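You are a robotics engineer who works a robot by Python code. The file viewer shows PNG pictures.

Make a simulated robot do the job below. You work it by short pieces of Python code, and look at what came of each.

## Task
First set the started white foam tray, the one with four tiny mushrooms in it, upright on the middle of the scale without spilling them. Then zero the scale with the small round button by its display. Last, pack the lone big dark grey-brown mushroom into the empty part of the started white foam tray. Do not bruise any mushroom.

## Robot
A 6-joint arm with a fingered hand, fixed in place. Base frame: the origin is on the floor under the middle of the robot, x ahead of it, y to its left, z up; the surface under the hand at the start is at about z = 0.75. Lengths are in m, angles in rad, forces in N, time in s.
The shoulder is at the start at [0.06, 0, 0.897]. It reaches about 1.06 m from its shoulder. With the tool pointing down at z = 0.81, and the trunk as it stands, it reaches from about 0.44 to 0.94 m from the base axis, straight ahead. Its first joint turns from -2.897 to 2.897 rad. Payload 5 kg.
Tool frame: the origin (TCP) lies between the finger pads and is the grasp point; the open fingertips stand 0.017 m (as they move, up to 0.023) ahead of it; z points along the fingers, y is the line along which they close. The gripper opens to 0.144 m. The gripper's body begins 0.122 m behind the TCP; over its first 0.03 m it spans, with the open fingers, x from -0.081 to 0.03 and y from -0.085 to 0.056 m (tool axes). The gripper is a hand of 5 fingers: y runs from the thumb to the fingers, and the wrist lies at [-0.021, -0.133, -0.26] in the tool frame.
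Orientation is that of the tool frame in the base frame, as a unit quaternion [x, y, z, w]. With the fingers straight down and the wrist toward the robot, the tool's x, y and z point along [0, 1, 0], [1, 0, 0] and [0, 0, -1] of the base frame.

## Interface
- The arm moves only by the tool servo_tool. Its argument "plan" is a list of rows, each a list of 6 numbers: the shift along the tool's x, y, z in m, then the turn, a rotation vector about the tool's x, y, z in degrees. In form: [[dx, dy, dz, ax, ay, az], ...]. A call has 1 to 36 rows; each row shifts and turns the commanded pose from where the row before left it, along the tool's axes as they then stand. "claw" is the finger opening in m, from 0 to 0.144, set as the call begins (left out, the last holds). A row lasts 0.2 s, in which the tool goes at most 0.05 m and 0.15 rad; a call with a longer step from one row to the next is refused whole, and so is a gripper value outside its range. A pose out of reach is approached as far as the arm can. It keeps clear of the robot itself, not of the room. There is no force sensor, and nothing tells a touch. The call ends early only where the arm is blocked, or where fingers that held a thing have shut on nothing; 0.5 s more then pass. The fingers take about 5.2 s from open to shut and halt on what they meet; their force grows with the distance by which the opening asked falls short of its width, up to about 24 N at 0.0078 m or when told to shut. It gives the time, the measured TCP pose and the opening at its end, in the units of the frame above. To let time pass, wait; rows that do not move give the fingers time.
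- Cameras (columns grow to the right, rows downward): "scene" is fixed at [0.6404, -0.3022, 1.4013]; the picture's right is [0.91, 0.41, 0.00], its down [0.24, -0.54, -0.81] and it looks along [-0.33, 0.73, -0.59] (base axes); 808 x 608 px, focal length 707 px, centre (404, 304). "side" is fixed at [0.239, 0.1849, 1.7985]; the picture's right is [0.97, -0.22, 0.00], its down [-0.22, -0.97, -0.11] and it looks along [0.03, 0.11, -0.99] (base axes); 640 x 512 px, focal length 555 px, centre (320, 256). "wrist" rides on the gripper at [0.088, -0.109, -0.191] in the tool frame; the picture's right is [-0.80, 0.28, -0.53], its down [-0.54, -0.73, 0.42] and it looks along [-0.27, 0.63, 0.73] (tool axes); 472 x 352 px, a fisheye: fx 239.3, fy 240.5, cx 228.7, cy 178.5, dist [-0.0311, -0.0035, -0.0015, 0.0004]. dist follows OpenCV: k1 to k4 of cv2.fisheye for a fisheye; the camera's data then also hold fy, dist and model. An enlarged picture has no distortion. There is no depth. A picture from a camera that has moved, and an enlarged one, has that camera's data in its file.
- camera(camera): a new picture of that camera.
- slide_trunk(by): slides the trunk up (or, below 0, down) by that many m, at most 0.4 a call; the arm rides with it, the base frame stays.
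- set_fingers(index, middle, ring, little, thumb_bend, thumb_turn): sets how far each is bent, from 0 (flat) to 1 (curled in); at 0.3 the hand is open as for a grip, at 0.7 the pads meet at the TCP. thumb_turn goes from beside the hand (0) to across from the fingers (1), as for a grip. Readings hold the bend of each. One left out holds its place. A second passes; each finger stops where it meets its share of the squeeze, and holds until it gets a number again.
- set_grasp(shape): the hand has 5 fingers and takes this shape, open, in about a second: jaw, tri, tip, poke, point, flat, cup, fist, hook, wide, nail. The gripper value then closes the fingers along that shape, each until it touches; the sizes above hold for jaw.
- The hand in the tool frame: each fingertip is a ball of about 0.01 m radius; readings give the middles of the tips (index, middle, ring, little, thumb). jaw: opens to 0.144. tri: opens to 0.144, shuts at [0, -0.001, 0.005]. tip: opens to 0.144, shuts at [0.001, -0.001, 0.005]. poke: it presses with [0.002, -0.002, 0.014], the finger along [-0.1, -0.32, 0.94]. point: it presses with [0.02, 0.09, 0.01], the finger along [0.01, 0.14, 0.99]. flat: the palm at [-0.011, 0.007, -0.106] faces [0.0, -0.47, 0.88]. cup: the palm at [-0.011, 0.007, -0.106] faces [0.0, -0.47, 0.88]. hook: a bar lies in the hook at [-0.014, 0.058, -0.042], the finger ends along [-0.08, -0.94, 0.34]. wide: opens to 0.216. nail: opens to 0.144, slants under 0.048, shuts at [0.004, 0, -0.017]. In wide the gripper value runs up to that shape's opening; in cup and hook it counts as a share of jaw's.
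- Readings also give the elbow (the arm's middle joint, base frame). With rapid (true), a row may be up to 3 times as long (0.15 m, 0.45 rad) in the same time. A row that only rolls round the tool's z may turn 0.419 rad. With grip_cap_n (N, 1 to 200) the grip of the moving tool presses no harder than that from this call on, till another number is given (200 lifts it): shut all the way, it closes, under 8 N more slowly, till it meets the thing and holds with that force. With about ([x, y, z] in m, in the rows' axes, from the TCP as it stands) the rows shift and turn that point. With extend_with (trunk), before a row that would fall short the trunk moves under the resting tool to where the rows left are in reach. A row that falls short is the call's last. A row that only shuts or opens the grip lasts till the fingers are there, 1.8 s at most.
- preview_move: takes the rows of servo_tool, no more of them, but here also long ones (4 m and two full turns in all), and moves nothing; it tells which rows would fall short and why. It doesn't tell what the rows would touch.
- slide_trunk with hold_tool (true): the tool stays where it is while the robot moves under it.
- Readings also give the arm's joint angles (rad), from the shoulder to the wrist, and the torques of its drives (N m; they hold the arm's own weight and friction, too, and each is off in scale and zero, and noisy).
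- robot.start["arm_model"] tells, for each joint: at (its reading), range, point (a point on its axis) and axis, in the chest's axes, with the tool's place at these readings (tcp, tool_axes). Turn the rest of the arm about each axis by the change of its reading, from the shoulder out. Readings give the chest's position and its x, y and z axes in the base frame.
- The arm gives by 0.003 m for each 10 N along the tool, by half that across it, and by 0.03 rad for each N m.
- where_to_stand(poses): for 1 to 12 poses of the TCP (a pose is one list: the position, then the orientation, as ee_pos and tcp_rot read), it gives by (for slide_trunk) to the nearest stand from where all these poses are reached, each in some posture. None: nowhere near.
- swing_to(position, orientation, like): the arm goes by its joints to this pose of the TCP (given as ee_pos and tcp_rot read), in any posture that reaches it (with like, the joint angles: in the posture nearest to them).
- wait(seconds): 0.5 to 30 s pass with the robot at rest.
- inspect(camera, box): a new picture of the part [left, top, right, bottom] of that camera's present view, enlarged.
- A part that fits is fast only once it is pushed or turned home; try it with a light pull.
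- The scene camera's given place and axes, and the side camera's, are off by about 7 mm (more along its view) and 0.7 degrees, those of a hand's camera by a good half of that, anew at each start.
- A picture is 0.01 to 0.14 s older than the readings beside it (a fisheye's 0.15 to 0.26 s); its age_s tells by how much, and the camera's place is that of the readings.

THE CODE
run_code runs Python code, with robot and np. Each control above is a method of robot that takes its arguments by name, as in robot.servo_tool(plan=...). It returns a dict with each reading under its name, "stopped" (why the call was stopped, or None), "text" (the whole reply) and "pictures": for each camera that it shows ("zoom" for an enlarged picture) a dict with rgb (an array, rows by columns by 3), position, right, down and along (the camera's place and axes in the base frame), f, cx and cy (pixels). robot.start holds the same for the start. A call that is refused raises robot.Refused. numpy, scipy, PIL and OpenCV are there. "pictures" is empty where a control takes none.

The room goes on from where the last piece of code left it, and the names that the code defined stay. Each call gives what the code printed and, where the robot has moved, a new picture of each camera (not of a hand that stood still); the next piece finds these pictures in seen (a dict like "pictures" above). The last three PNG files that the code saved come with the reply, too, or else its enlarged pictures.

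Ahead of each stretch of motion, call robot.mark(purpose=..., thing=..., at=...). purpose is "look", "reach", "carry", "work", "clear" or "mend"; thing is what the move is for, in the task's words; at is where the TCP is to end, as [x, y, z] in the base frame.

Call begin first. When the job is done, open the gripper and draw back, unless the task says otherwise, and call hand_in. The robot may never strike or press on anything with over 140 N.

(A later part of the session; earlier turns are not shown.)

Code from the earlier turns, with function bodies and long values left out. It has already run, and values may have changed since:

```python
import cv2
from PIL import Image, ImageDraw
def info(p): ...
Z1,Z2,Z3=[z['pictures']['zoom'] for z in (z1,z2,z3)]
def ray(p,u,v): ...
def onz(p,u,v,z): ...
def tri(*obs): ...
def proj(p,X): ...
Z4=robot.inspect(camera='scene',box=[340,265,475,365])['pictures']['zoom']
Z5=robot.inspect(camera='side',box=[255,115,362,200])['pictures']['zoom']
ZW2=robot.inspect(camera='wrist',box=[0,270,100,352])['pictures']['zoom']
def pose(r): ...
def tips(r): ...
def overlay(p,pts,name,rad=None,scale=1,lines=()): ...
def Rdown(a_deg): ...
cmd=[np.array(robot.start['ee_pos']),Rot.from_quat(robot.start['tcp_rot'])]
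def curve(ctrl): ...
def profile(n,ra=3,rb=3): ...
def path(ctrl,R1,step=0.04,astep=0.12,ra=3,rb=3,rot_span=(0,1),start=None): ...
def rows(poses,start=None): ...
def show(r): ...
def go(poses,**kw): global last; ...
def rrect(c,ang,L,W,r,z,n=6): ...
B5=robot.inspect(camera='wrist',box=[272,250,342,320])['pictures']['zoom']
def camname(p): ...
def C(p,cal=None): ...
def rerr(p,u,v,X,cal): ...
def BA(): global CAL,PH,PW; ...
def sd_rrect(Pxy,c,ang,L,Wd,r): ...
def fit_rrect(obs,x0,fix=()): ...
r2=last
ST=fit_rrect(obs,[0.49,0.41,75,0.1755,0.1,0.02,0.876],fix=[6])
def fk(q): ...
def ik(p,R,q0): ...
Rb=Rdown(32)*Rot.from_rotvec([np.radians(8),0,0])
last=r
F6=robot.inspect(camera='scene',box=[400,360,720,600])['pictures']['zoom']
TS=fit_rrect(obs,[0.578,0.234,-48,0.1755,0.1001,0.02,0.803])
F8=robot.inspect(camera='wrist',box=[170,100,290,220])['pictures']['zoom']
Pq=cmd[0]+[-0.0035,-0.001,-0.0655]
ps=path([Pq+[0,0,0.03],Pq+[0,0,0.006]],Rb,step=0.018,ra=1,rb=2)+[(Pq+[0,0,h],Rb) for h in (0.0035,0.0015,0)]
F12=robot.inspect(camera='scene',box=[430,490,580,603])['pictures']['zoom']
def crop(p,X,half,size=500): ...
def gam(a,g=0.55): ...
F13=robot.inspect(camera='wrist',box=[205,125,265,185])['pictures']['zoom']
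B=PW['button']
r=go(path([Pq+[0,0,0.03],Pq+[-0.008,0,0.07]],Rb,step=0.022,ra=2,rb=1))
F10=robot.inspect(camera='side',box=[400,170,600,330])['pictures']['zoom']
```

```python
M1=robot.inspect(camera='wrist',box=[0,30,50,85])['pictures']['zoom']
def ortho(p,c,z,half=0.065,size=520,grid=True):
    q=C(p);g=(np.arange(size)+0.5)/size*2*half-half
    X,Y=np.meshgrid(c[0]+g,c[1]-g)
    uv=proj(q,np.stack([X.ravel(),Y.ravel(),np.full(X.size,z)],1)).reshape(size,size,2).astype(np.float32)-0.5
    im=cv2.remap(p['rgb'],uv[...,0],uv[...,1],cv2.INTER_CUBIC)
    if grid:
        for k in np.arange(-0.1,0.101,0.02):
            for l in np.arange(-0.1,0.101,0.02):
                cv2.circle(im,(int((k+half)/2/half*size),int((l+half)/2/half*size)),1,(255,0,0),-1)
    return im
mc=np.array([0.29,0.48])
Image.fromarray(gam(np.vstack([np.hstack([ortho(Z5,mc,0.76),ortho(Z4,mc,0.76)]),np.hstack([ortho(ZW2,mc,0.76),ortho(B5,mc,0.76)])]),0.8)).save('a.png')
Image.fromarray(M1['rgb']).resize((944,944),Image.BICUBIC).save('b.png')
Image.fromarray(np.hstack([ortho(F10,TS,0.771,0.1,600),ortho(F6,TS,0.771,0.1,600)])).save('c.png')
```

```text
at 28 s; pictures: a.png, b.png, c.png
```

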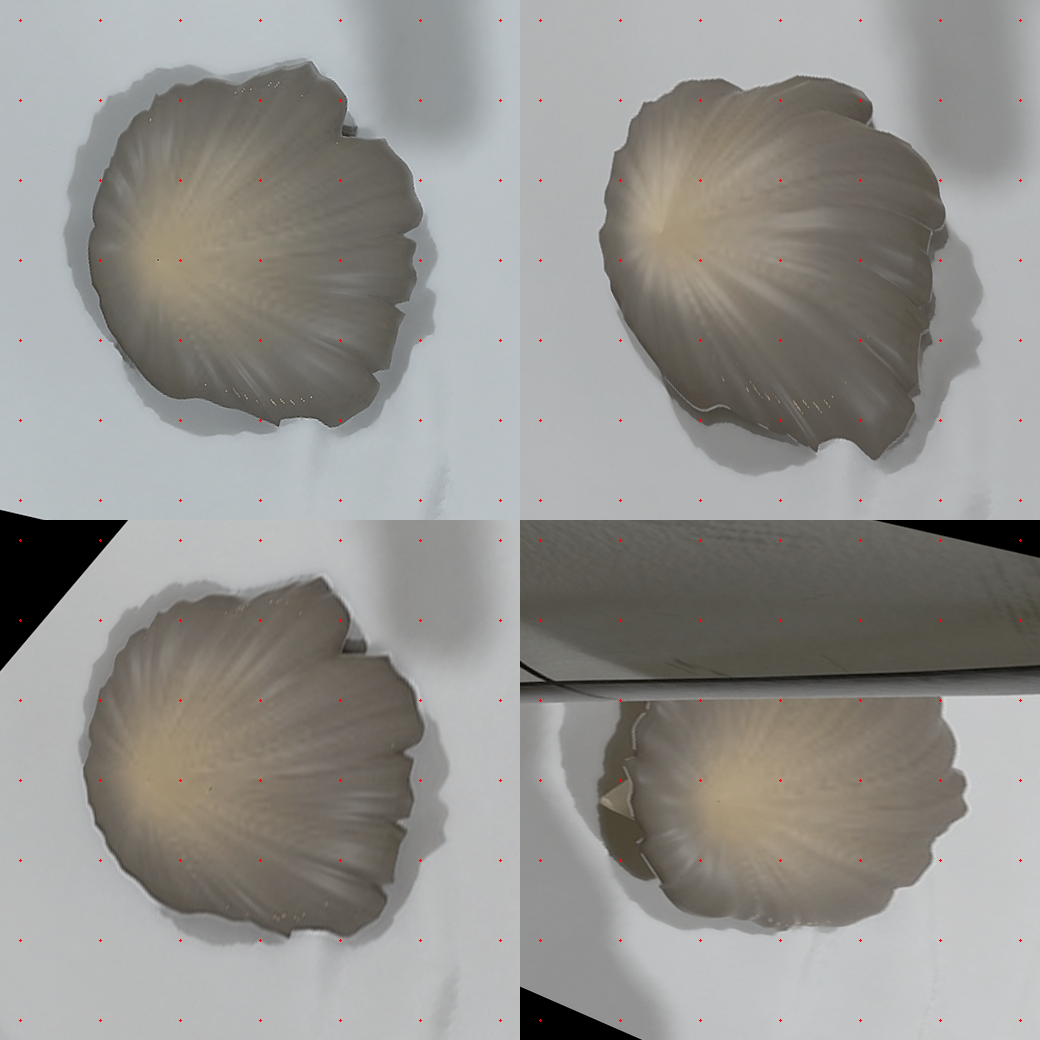

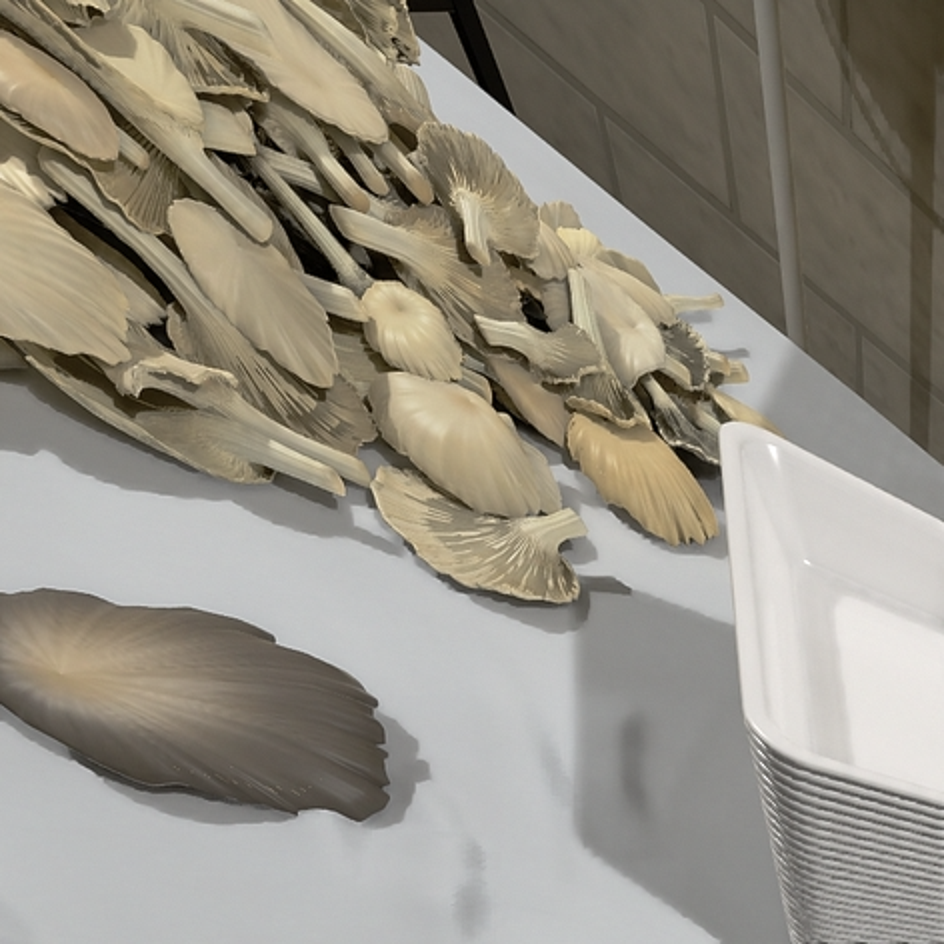

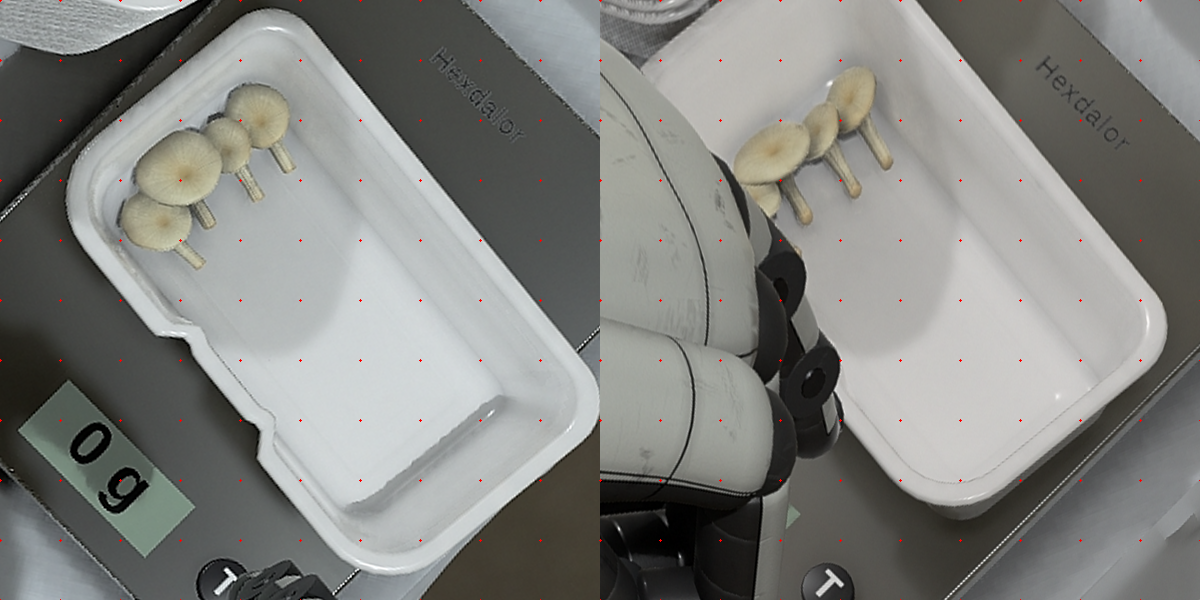

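```python
def mmask(p,seed):
    a=cv2.GaussianBlur(p['rgb'].astype(np.float32),(0,0),1.0)
    s=(a[...,0]-a[...,2])/(a.sum(2)/3+5)
    m=(s>0.04).astype(np.uint8)
    m=cv2.morphologyEx(m,cv2.MORPH_OPEN,np.ones((3,3),np.uint8))
    n,l=cv2.connectedComponents(m);m=(l==l[seed[1],seed[0]]).astype(np.uint8)
    c=max(cv2.findContours(m,cv2.RETR_EXTERNAL,cv2.CHAIN_APPROX_NONE)[0],key=len)[:,0]
    m[:]=0;cv2.fillPoly(m,[c],1)
    return m,c
m5,c5=mmask(Z5,(246,290))
O=np.array([onz(C(Z5),u+.5,v+.5,0.757) for u,v in c5[::3]])
for a in range(-40,140,10):
    d=np.array([np.cos(np.radians(a)),np.sin(np.radians(a)),0]);t=O@d;print(a,round(np.ptp(t),4),end='; ')
mo=cv2.moments(O[:,:2].astype(np.float32)*1000);print('\ncentroid',mo['m10']/mo['m00'],mo['m01']/mo['m00'])
views=[Z5,Z4,ZW2,M1]
zs=np.arange(0.746,0.785,0.001);N=260
def hp(im):
    g=np.log(im.astype(np.float32).mean(2)+10);return cv2.GaussianBlur(g,(0,0),0.8)-cv2.GaussianBlur(g,(0,0),4)
vol=[]
for z in zs:
    ims=[hp(ortho(v,mc,z,0.065,N,False)) for v in views];s=0
    for i,j in [(0,1),(0,3),(2,1),(2,3),(0,2)]:
        b=lambda x:cv2.GaussianBlur(x,(0,0),7)
        s=s+b(ims[i]*ims[j])/np.sqrt(b(ims[i]**2)*b(ims[j]**2)+1e-10)
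    vol.append(s/5)
vol=np.array(vol);Hm=zs[vol.argmax(0)];Q=vol.max(0)
im=cv2.resize(gam(ortho(Z5,mc,0.757,0.065,520),0.7),(1040,1040))
for y in range(20,245,12):
    for x in range(30,230,12):
        if Q[y,x]>0.35: cv2.putText(im,str(int(round((Hm[y,x]-0.75)*1000))),(4*x-10,4*y+5),0,0.55,(0,0,255) if Q[y,x]>0.55 else (255,255,0),1)
Image.fromarray(im).save('a.png')
```

```text
-40 0.0907; -30 0.0873; -20 0.083; -10 0.0821; 0 0.0829; 10 0.0838; 20 0.0837; 30 0.0843; 40 0.0836; 50 0.0864; 60 0.0887; 70 0.0893; 80 0.0895; 90 0.0899; 100 0.0906; 110 0.0933; 120 0.0937; 130 0.0929; 
centroid 288.9218178075818 483.81968572303794
at 28 s; pictures: a.png
```

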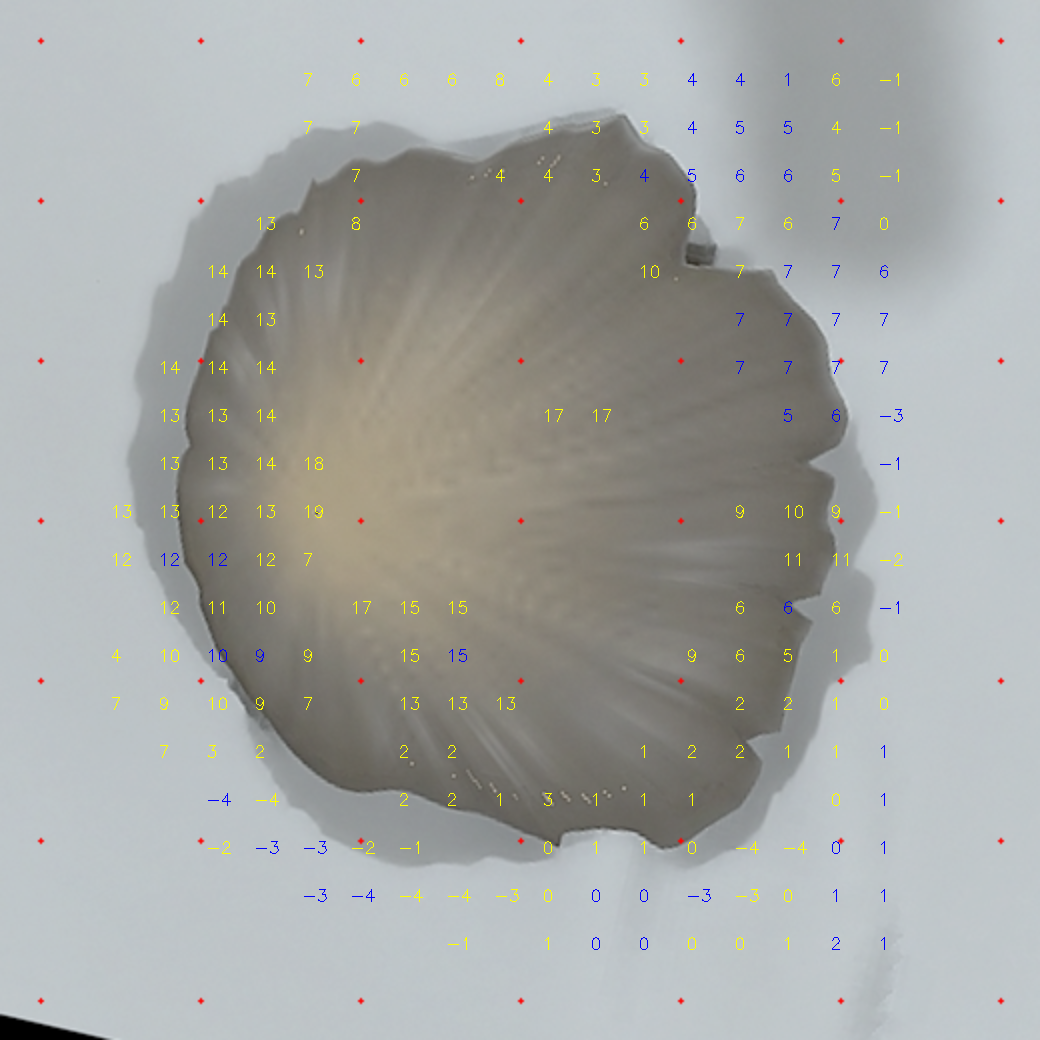

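```python
Rm=Rdown(15);ym=Rm.apply([0,1,0]);xm=Rm.apply([1,0,0])
Gm=np.array([0.2885,0.4828,0.766])
loc=np.stack([(O-Gm)@xm,(O-Gm)@ym],1)
def ballstop(x0,sgn,r=0.01):
    m=np.abs(loc[:,0]-x0)<r;return sgn*np.max(sgn*loc[m,1]+np.sqrt(r*r-(loc[m,0]-x0)**2))
print(ballstop(0.0125,1),ballstop(-0.0125,1),ballstop(0,-1),loc.min(0),loc.max(0))
ps=path([[0.45,0.13,0.93],[0.37,0.28,0.96],[0.2885,0.46,0.93],Gm+[0,0,0.05]],Rm,step=0.04,ra=3,rb=4,rot_span=(0,0.8))
for q,Q in ps:
    f=q+Q.apply([[0.012,0.085,0.016],[-0.013,0.085,0.016],[-0.08,0.06,-0.03]])
    print(q,sd_rrect(f,ST[:2],*ST[2:6]).round(3),(f[:,2]-0.879).round(3))
print(robot.preview_move(plan=rows(ps+[(Gm,Rm)]))['text'])
print(ik(Gm,Rm,r2['joint angles']))
```

```text
0.05205554186330509 0.04851586643053852 -0.05057647203760505 [-0.0471 -0.041 ] [0.0451 0.0428]
[0.476  0.078  0.8634] [0.185 0.209 0.278] [-0.043 -0.043  0.006]
[0.47   0.0899 0.877 ] [0.173 0.197 0.266] [-0.029 -0.029  0.02 ]
[0.4603 0.109  0.8957] [0.154 0.178 0.247] [-0.009 -0.009  0.039]
[0.4458 0.137  0.9171] [0.127 0.15  0.219] [0.013 0.013 0.062]
[0.4299 0.1675 0.9334] [0.097 0.12  0.189] [0.03  0.03  0.079]
[0.4128 0.1997 0.9439] [0.069 0.09  0.159] [0.042 0.042 0.09 ]
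[0.3953 0.233  0.9495] [0.043 0.062 0.129] [0.048 0.048 0.096]
[0.3781 0.2669 0.9522] [0.017 0.036 0.102] [0.052 0.052 0.1  ]
[0.3614 0.3011 0.9522] [-0.009  0.01   0.076] [0.053 0.053 0.101]
[0.3451 0.3354 0.9497] [ 0.008 -0.006  0.051] [0.052 0.052 0.099]
[0.3294 0.3697 0.945 ] [0.032 0.017 0.029] [0.048 0.048 0.095]
[0.3146 0.4032 0.9351] [0.054 0.04  0.028] [0.039 0.039 0.085]
[0.3024 0.4333 0.9154] [0.073 0.059 0.045] [0.02  0.02  0.066]
[0.2941 0.4567 0.8868] [0.087 0.074 0.06 ] [-0.008 -0.008  0.038]
[0.2903 0.4702 0.8598] [0.095 0.082 0.067] [-0.035 -0.035  0.011]
[0.2889 0.4775 0.8382] [0.098 0.085 0.071] [-0.057 -0.057 -0.011]
[0.2885 0.4812 0.8234] [0.1   0.087 0.072] [-0.072 -0.072 -0.026]
[0.2885 0.4828 0.816 ] [0.1   0.087 0.073] [-0.079 -0.079 -0.033]
every row is in reach
fingertips at the last pose, as now bent (base frame): [[0.368, 0.524, 0.767], [0.282, 0.466, 0.848], [0.285, 0.445, 0.856], [0.289, 0.427, 0.862], [0.323, 0.517, 0.806]]
[-1.328   0.1456 -0.      2.0712 -1.0878  0.9063  1.4074]
at 28 s; pictures: scene, wrist, side
```

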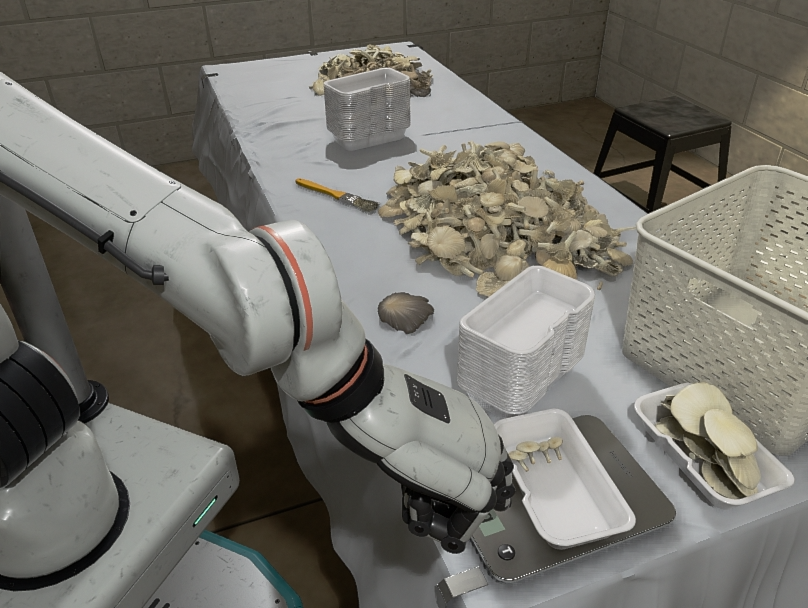

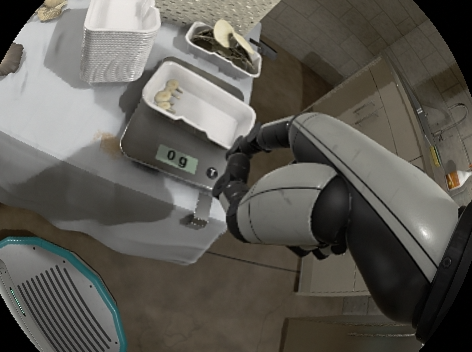

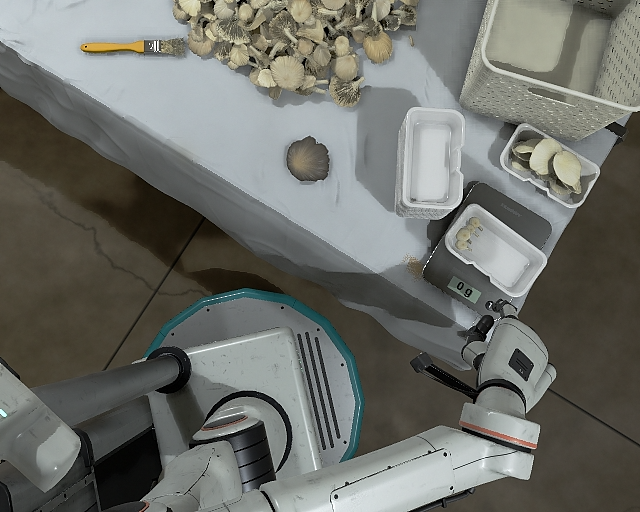

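```python
Rm=Rdown(19);ym=Rm.apply([0,1,0]);xm=Rm.apply([1,0,0])
Gm=np.array([0.289,0.4835,0.766])
robot.mark(purpose='reach',thing='lone big dark grey-brown mushroom',at=Gm.tolist())
r=robot.set_grasp(shape='tri');show(r)
ps=path([[0.45,0.13,0.92],[0.37,0.28,0.95],[0.289,0.46,0.92],Gm+[0,0,0.04]],Rm,step=0.04,ra=3,rb=4,rot_span=(0,0.8))
r=go(ps,claw=0.112);r7=r
N1=robot.inspect(camera='wrist',box=[150,150,300,320])['pictures']['zoom']
N2=robot.inspect(camera='scene',box=[315,220,495,355])['pictures']['zoom']
N3=robot.inspect(camera='side',box=[245,95,385,207])['pictures']['zoom']
T7=tips(r7);print(T7)
L=[np.array([t,t*[1,1,0]+[0,0,0.76]]) for t in T7[[0,1,4]]]+[O]
overlay(C(N1),T7[[0,1,4]],'a.png',0.01,2,L);overlay(C(N2),T7[[0,1,4]],'b.png',0.01,1,L);overlay(C(N3),T7[[0,1,4]],'c.png',0.01,1,L)
```

```text
t 29.1 stopped None pos [0.4792 0.0734 0.8587] err [0.0003 0.0011 0.0024] roterr deg [-0.09 -0.18  0.1 ] open 0.1341
 bend [0.31, 0.33, 0.96, 0.97, 0.34, 0.97] tips [[0.0116, 0.081, 0.0042], [-0.0118, 0.0769, 0.0056], [-0.0349, -0.0124, -0.0808], [-0.0523, -0.0134, -0.088], [0.002, -0.0745, 0.0051]]
 q [-0.007, -0.244, 0.0, 2.194, 0.127, 0.915, -1.004] tau [-0.01, -14.93, -0.16, -14.76, 1.09, -1.0, 0.09] trunk [-0.306, 0.284]
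t 33.4 stopped None pos [0.2891 0.4824 0.8064] err [ 0.0001 -0.0011  0.0004] roterr deg [-0.23 -0.12 -0.04] open 0.114
 bend [0.39, 0.39, 0.95, 0.96, 0.38, 0.98] tips [[0.0123, 0.0661, 0.0061], [-0.0133, 0.0657, 0.0051], [-0.0352, -0.0097, -0.0789], [-0.0514, -0.012, -0.0878], [-0.0001, -0.0673, 0.0048]]
 q [-1.316, 0.065, 0.0, 2.051, -1.025, 0.932, 1.234] tau [-0.01, -21.4, -0.15, -13.63, -1.86, -0.93, 0.23] trunk [-0.306, 0.284]
[[0.3476 0.5155 0.8003]
 [0.3556 0.4912 0.8014]
 [0.2912 0.4463 0.8854]
 [0.2943 0.4302 0.8944]
 [0.2255 0.4604 0.8016]]
at 33 s; pictures: scene, wrist, side, a.png, b.png, c.png
```

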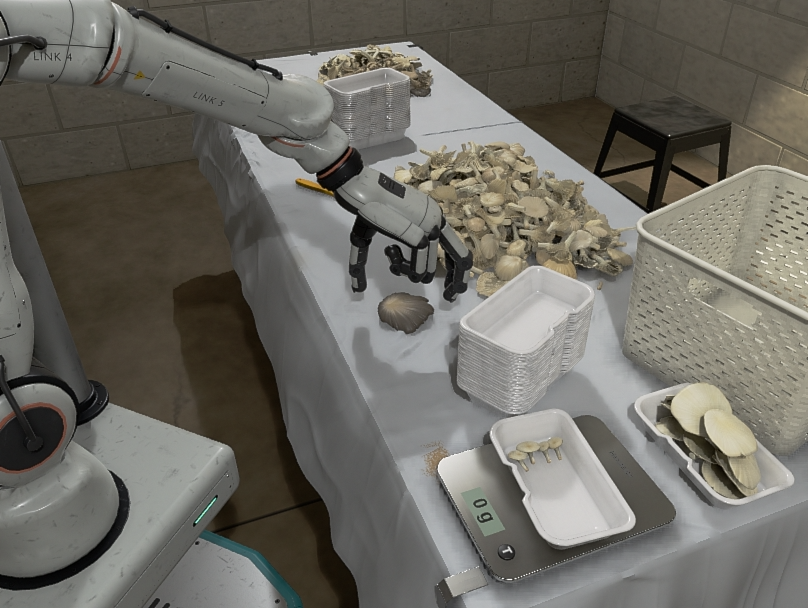

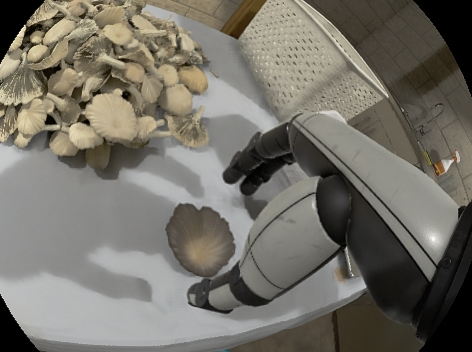

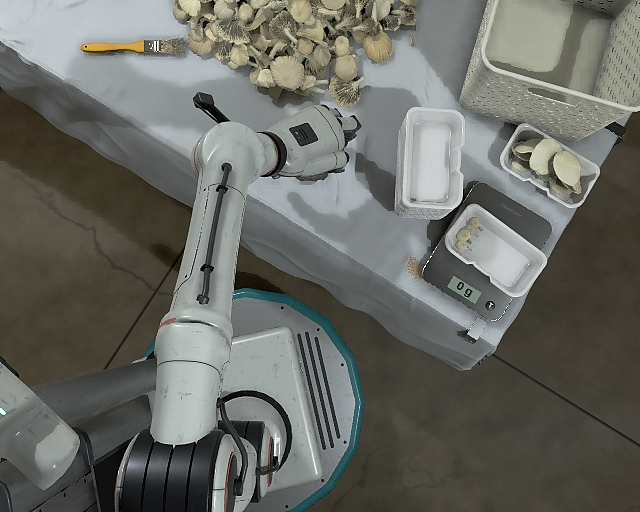

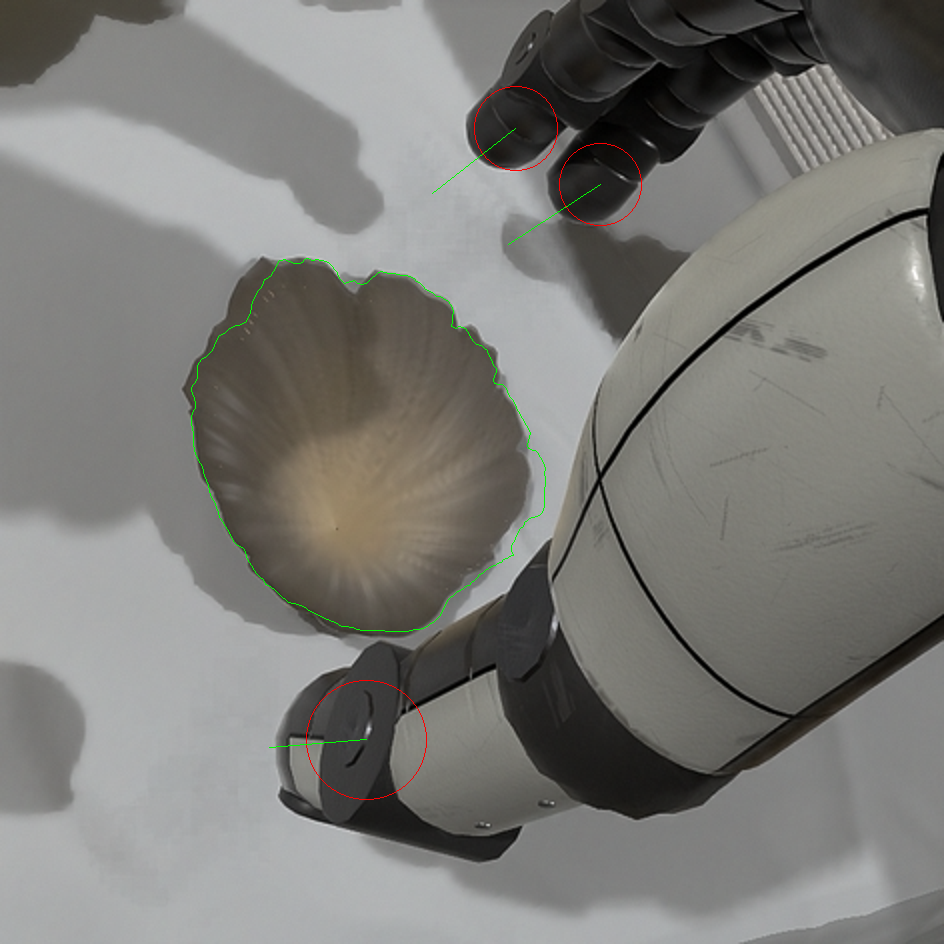

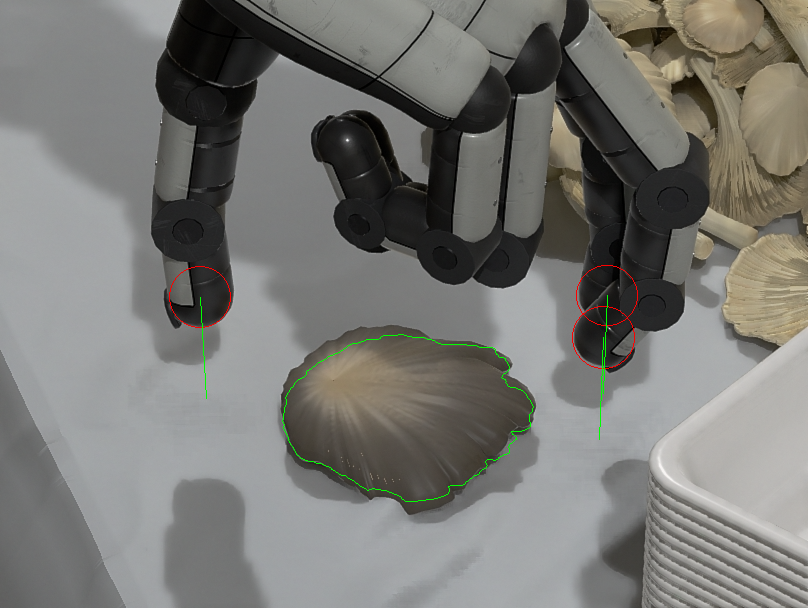

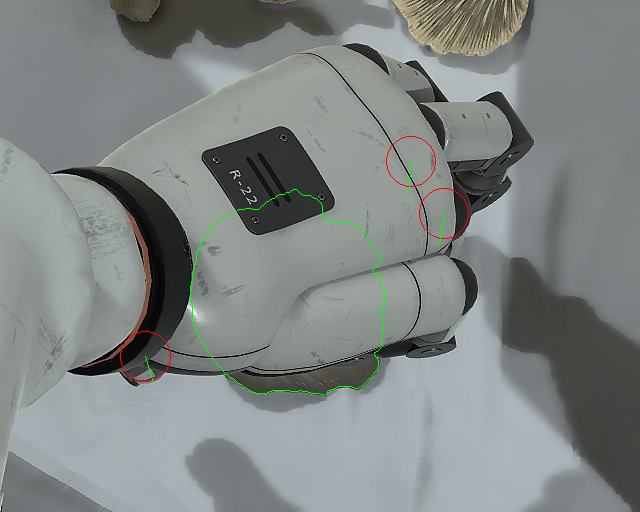

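```python
Gm=cmd[0]+[0,0.0005,-0.0392]
robot.mark(purpose='reach',thing='lone big dark grey-brown mushroom',at=Gm.tolist())
r=go(path([Gm],Rm,step=0.013,ra=1,rb=3),claw=0.102,grip_cap_n=3);print(tips(r)[[0,1,4]])
r=go([tuple(cmd)],claw=0.0,grip_cap_n=3);r8=r;print(tips(r)[[0,1,4]])
N4=robot.inspect(camera='wrist',box=[150,150,300,320])['pictures']['zoom']
N5=robot.inspect(camera='scene',box=[335,250,480,359])['pictures']['zoom']
```

```text
t 35.1 stopped None pos [0.2897 0.4842 0.7679] err [0.0007 0.0002 0.0011] roterr deg [-0.23 -0.12 -0.04] open 0.1041
 bend [0.42, 0.42, 0.95, 0.96, 0.41, 0.99] tips [[0.012, 0.0607, 0.0069], [-0.0119, 0.0615, 0.0056], [-0.035, -0.0101, -0.0774], [-0.0514, -0.012, -0.0878], [-0.0001, -0.0623, 0.0047]]
 q [-1.316, 0.12, 0.0, 2.093, -1.075, 0.853, 1.36] tau [-0.54, -22.44, 0.04, -12.94, -1.8, -0.64, 0.23] trunk [-0.306, 0.284]
[[0.3432 0.5152 0.761 ]
 [0.3517 0.4929 0.7624]
 [0.2308 0.4638 0.7632]]
t 37.0 stopped None pos [0.2896 0.4842 0.7681] err [0.0006 0.0002 0.0013] roterr deg [-0.23 -0.12 -0.04] open 0.0764
 bend [0.5, 0.51, 0.97, 0.99, 0.46, 1.0] tips [[0.0126, 0.0451, 0.006], [-0.0129, 0.0446, 0.0059], [-0.0343, -0.0095, -0.0839], [-0.0523, -0.0102, -0.0935], [-0.0005, -0.0535, 0.0044]]
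 q [-1.316, 0.12, 0.0, 2.093, -1.075, 0.853, 1.358] tau [-0.38, -22.22, -0.23, -13.07, -1.63, -0.47, 0.13] trunk [-0.306, 0.284]
[[0.3282 0.5107 0.7621]
 [0.336  0.4865 0.7623]
 [0.2392 0.4663 0.7637]]
at 37 s; pictures: scene, wrist, side, 087_zoom.png, 088_zoom.png
```

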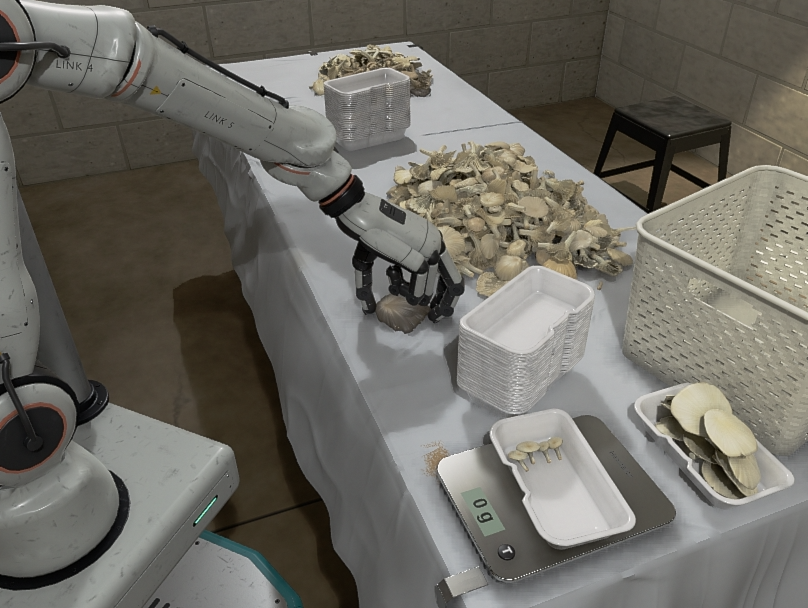

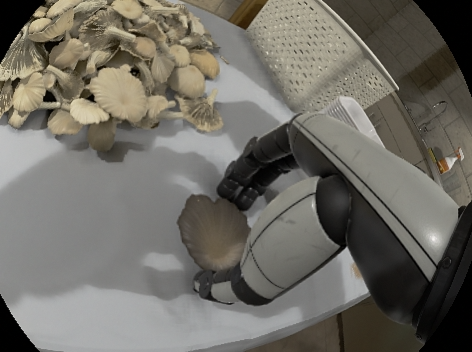

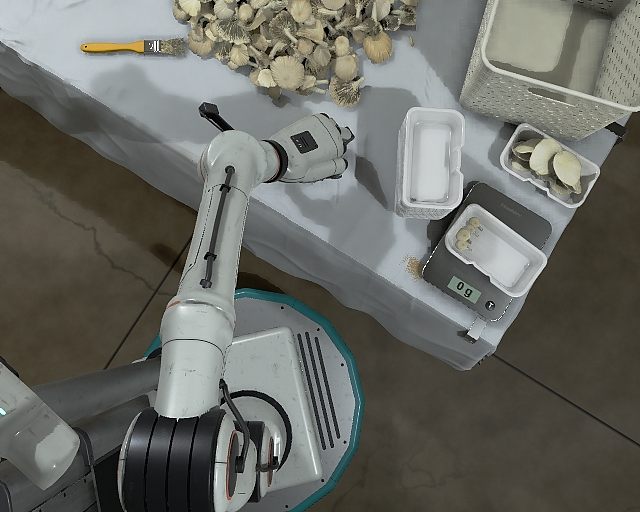

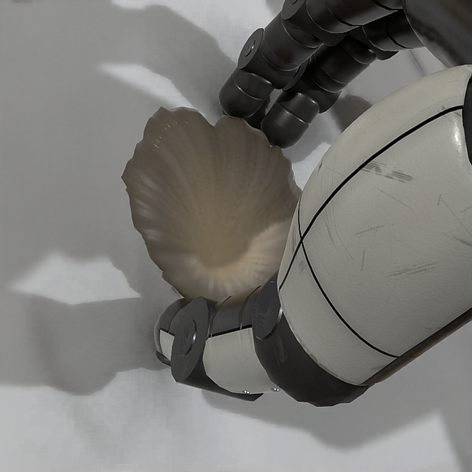

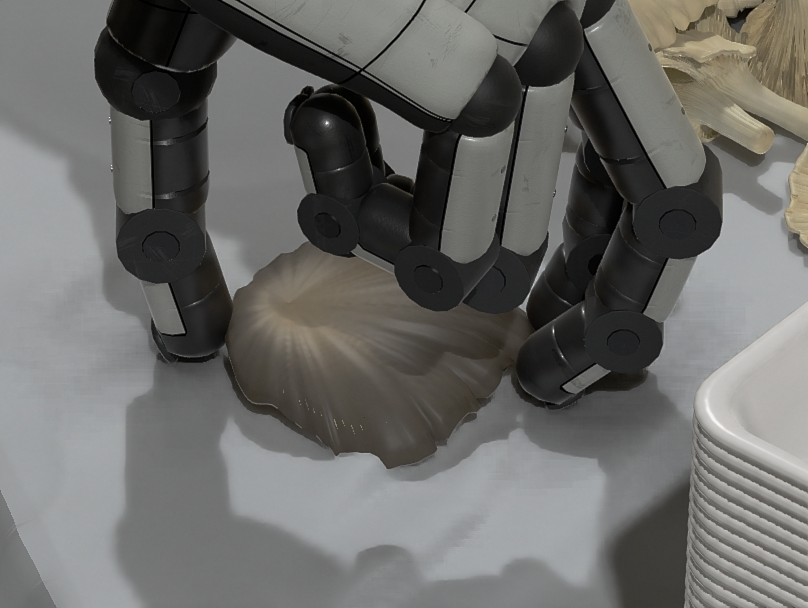

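```python
robot.mark(purpose='carry',thing='lone big dark grey-brown mushroom',at=[0.595,0.219,0.82])
r=go(path([Gm+[0,0,0.03]],Rm,step=0.009,ra=2,rb=1));r9=r
N6=robot.inspect(camera='wrist',box=[150,150,300,320])['pictures']['zoom']
N7=robot.inspect(camera='scene',box=[335,235,480,344])['pictures']['zoom']
```

```text
t 38.5 stopped None pos [0.2896 0.4844 0.7983] err [0.0006 0.0004 0.0015] roterr deg [-0.13 -0.19 -0.04] open 0.0752
 bend [0.51, 0.52, 0.99, 1.0, 0.47, 1.0] tips [[0.0115, 0.0434, 0.0061], [-0.0123, 0.0426, 0.0052], [-0.0362, -0.0086, -0.0854], [-0.0527, -0.0103, -0.0939], [-0.0005, -0.0535, 0.0044]]
 q [-1.316, 0.079, 0.0, 2.059, -1.035, 0.915, 1.262] tau [-0.23, -21.26, -0.79, -14.14, -1.66, -0.64, 0.09] trunk [-0.306, 0.284]
at 39 s; pictures: scene, wrist, side, 091_zoom.png, 092_zoom.png
```

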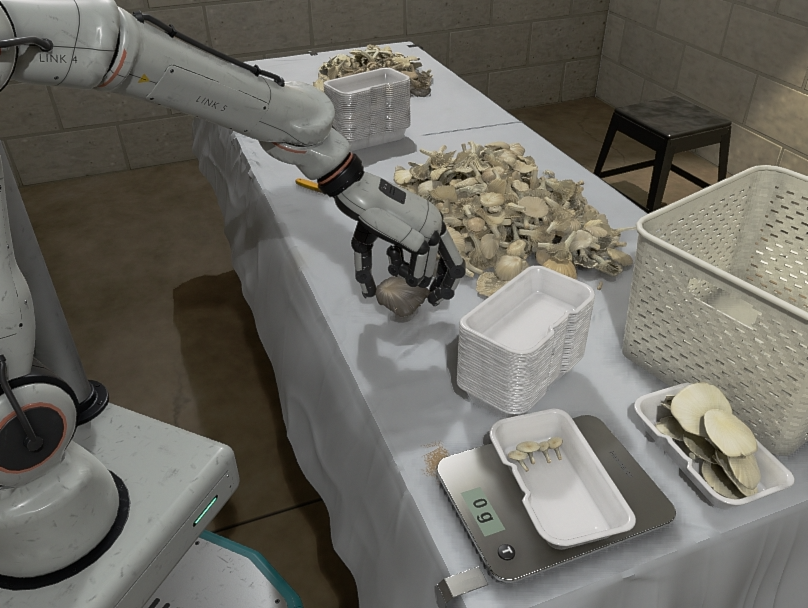

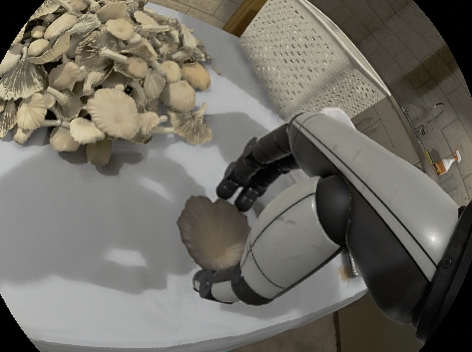

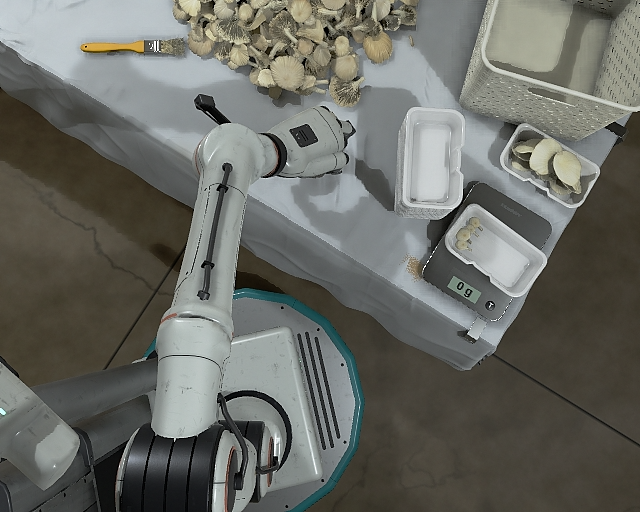

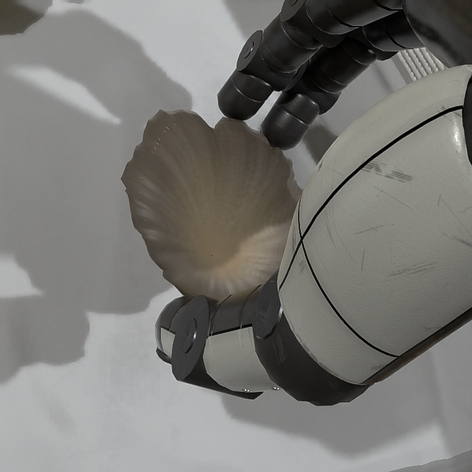

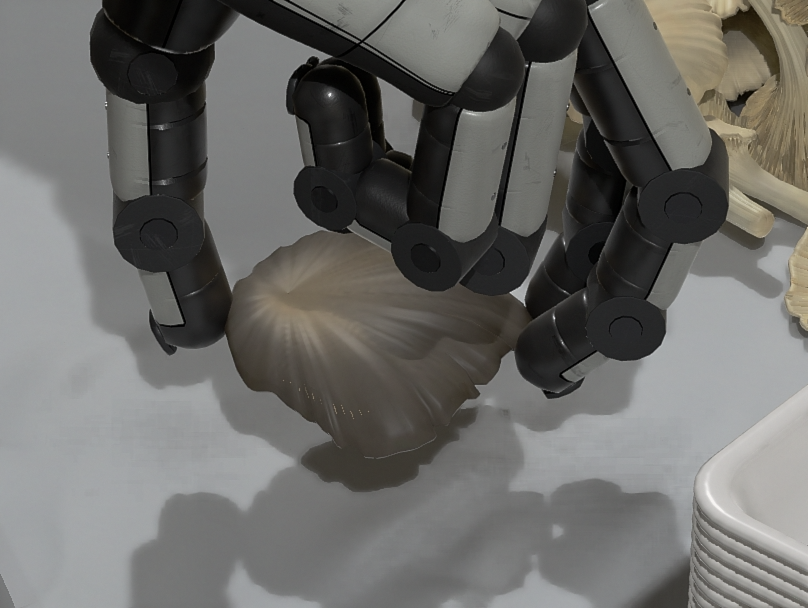

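```python
r=robot.wait(seconds=1.5);show(r);last=r
N8=robot.inspect(camera='wrist',box=[150,150,300,320])['pictures']['zoom']
N9=robot.inspect(camera='scene',box=[335,235,480,344])['pictures']['zoom']
def flow(a,b,pts,w=21):
    g=lambda p:cv2.cvtColor(p['rgb'],cv2.COLOR_RGB2GRAY)
    p0=np.array(pts,np.float32).reshape(-1,1,2)
    p1,_,_=cv2.calcOpticalFlowPyrLK(g(a),g(b),p0,None,winSize=(w,w),maxLevel=1)
    return (p1-p0)[:,0].round(2).tolist()
print(flow(N6,N8,[(160,112),(122,180),(214,126),(165,276)]))
print(flow(N7,N9,[(478,388),(345,452),(440,432),(250,388),(283,248),(625,327),(158,232)]))
```

```text
t 40.0 stopped None pos [0.2897 0.4843 0.798 ] err [0.0007 0.0003 0.0012] roterr deg [-0.23 -0.12 -0.04] open 0.0751
 bend [0.51, 0.52, 0.99, 1.0, 0.47, 1.0] tips [[0.0115, 0.0434, 0.0061], [-0.0123, 0.0426, 0.0052], [-0.0362, -0.0086, -0.0854], [-0.0527, -0.0103, -0.0939], [-0.0005, -0.0535, 0.0044]]
 q [-1.316, 0.079, 0.0, 2.059, -1.035, 0.915, 1.262] tau [-0.36, -21.76, -0.22, -14.05, -1.7, -0.76, 0.1] trunk [-0.306, 0.284]
[[-0.1599999964237213, -0.46000000834465027], [-0.12999999523162842, -0.17000000178813934], [-0.03999999910593033, -0.20999999344348907], [0.03999999910593033, -0.14000000059604645]]
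[[-0.029999999329447746, 1.2400000095367432], [-0.11999999731779099, 0.9399999976158142], [-0.07000000029802322, 1.1699999570846558], [0.3499999940395355, 1.149999976158142], [0.30000001192092896, 1.2799999713897705], [-0.1599999964237213, 1.3200000524520874], [0.27000001072883606, 1.1699999570846558]]
at 40 s; pictures: scene, wrist, side, 095_zoom.png, 096_zoom.png
```

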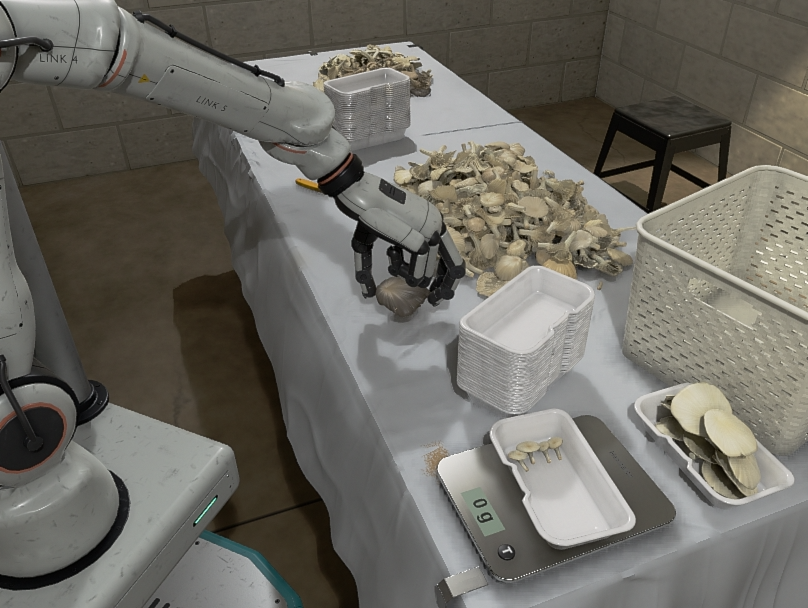

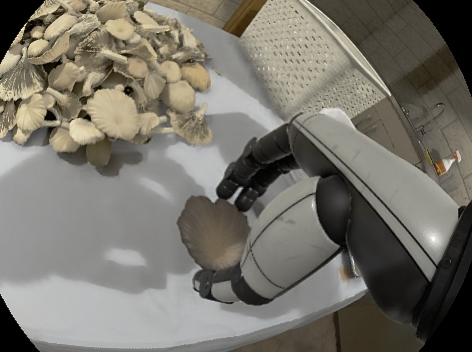

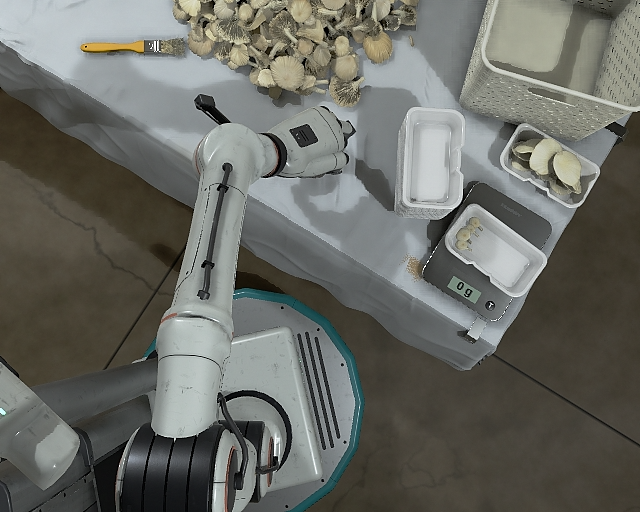

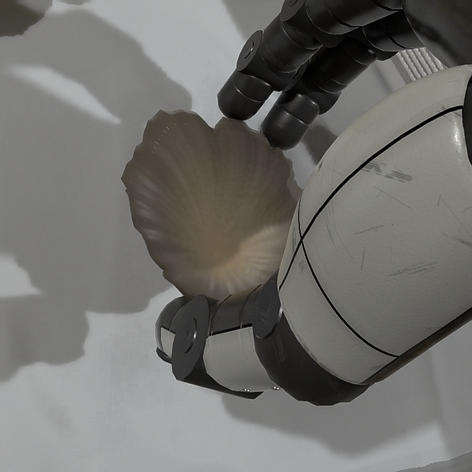

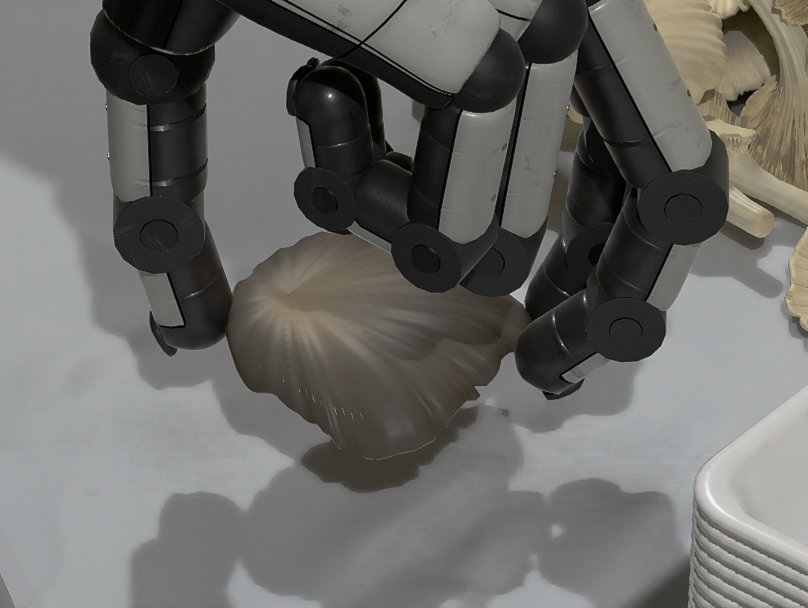

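```python
es=np.array([np.cos(np.radians(TS[2])),np.sin(np.radians(TS[2])),0]);ew=np.array([-es[1],es[0],0])
Rp=Rdown(TS[2]+90+3)
Pm=np.r_[TS[:2],0.819]+0.019*es-Rp.apply([0,-0.005,0]);print(Pm)
ps=path([[0.292,0.478,0.875],[0.35,0.39,0.94],[0.50,0.27,0.945],Pm+[0,0,0.095],Pm+[0,0,0.018]],Rp,step=0.03,ra=3,rb=5,rot_span=(0.05,0.85))
for q,Q in ps: print(q,(sd_rrect(q,ST[:2],*ST[2:6])-0.075).round(3),round(q[2]-0.022-0.879,3))
t=robot.preview_move(plan=rows(ps))['text'];print(t)
assert t.startswith('every')
assert all(max(sd_rrect(q,ST[:2],*ST[2:6])[0]-0.075,q[2]-0.901)>0.02 for q,Q in ps)
robot.mark(purpose='carry',thing='lone big dark grey-brown mushroom',at=Pm.tolist())
r=go(ps);r10=r
U1=robot.inspect(camera='wrist',box=[120,130,310,330])['pictures']['zoom']
U2=robot.inspect(camera='scene',box=[460,400,680,565])['pictures']['zoom']
U3=robot.inspect(camera='side',box=[425,185,575,305])['pictures']['zoom']
```

```text
[0.5944 0.2207 0.819 ]
[0.2893 0.4834 0.804 ] [0.09] -0.097
[0.2904 0.4815 0.8183] [0.089] -0.083
[0.2931 0.4771 0.8393] [0.085] -0.062
[0.2992 0.4674 0.8659] [0.076] -0.035
[0.3085 0.4531 0.8891] [0.063] -0.012
[0.3208 0.4343 0.9073] [0.046] 0.006
[0.3361 0.4137 0.9204] [0.025] 0.019
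[0.3543 0.3933 0.9299] [0.002] 0.029
[0.3744 0.3735 0.9362] [-0.023] 0.035
[0.3957 0.3544 0.9401] [-0.048] 0.039
[0.4178 0.3358 0.9422] [-0.066] 0.041
[0.4404 0.3178 0.9428] [-0.063] 0.042
[0.4634 0.3002 0.9425] [-0.053] 0.042
[0.4867 0.2833 0.9411] [-0.043] 0.04
[0.5105 0.2671 0.9382] [-0.028] 0.037
[0.5348 0.2522 0.9331] [-0.008] 0.032
[0.559  0.2392 0.9242] [0.015] 0.023
[0.5784 0.2291 0.9058] [0.034] 0.005
[0.5882 0.2239 0.8845] [0.044] -0.017
[0.5924 0.2218 0.8658] [0.049] -0.035
[0.5939 0.221  0.8514] [0.05] -0.05
[0.5943 0.2208 0.8418] [0.051] -0.059
[0.5944 0.2207 0.837 ] [0.051] -0.064
every row is in reach
fingertips at the last pose, as now bent (base frame): [[0.619, 0.259, 0.832], [0.635, 0.239, 0.833], [0.612, 0.187, 0.924], [0.622, 0.175, 0.932], [0.554, 0.183, 0.833]]
t 45.6 stopped None pos [0.5944 0.2206 0.8387] err [ 0.     -0.0001  0.0017] roterr deg [ 0.18 -0.45 -0.02] open 0.073
 bend [0.52, 0.52, 0.99, 1.0, 0.48, 1.0] tips [[0.0114, 0.0433, 0.0054], [-0.0123, 0.0435, 0.0063], [-0.0362, -0.0086, -0.0854], [-0.0527, -0.0103, -0.0939], [0.0005, -0.0535, 0.0043]]
 q [-0.248, 0.106, 0.0, 1.922, 0.361, 0.686, -1.045] tau [-0.39, -23.71, 0.69, -14.97, 1.06, -1.13, 0.13] trunk [-0.306, 0.284]
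at 46 s; pictures: scene, wrist, side, 100_zoom.png, 101_zoom.png, 102_zoom.png
```

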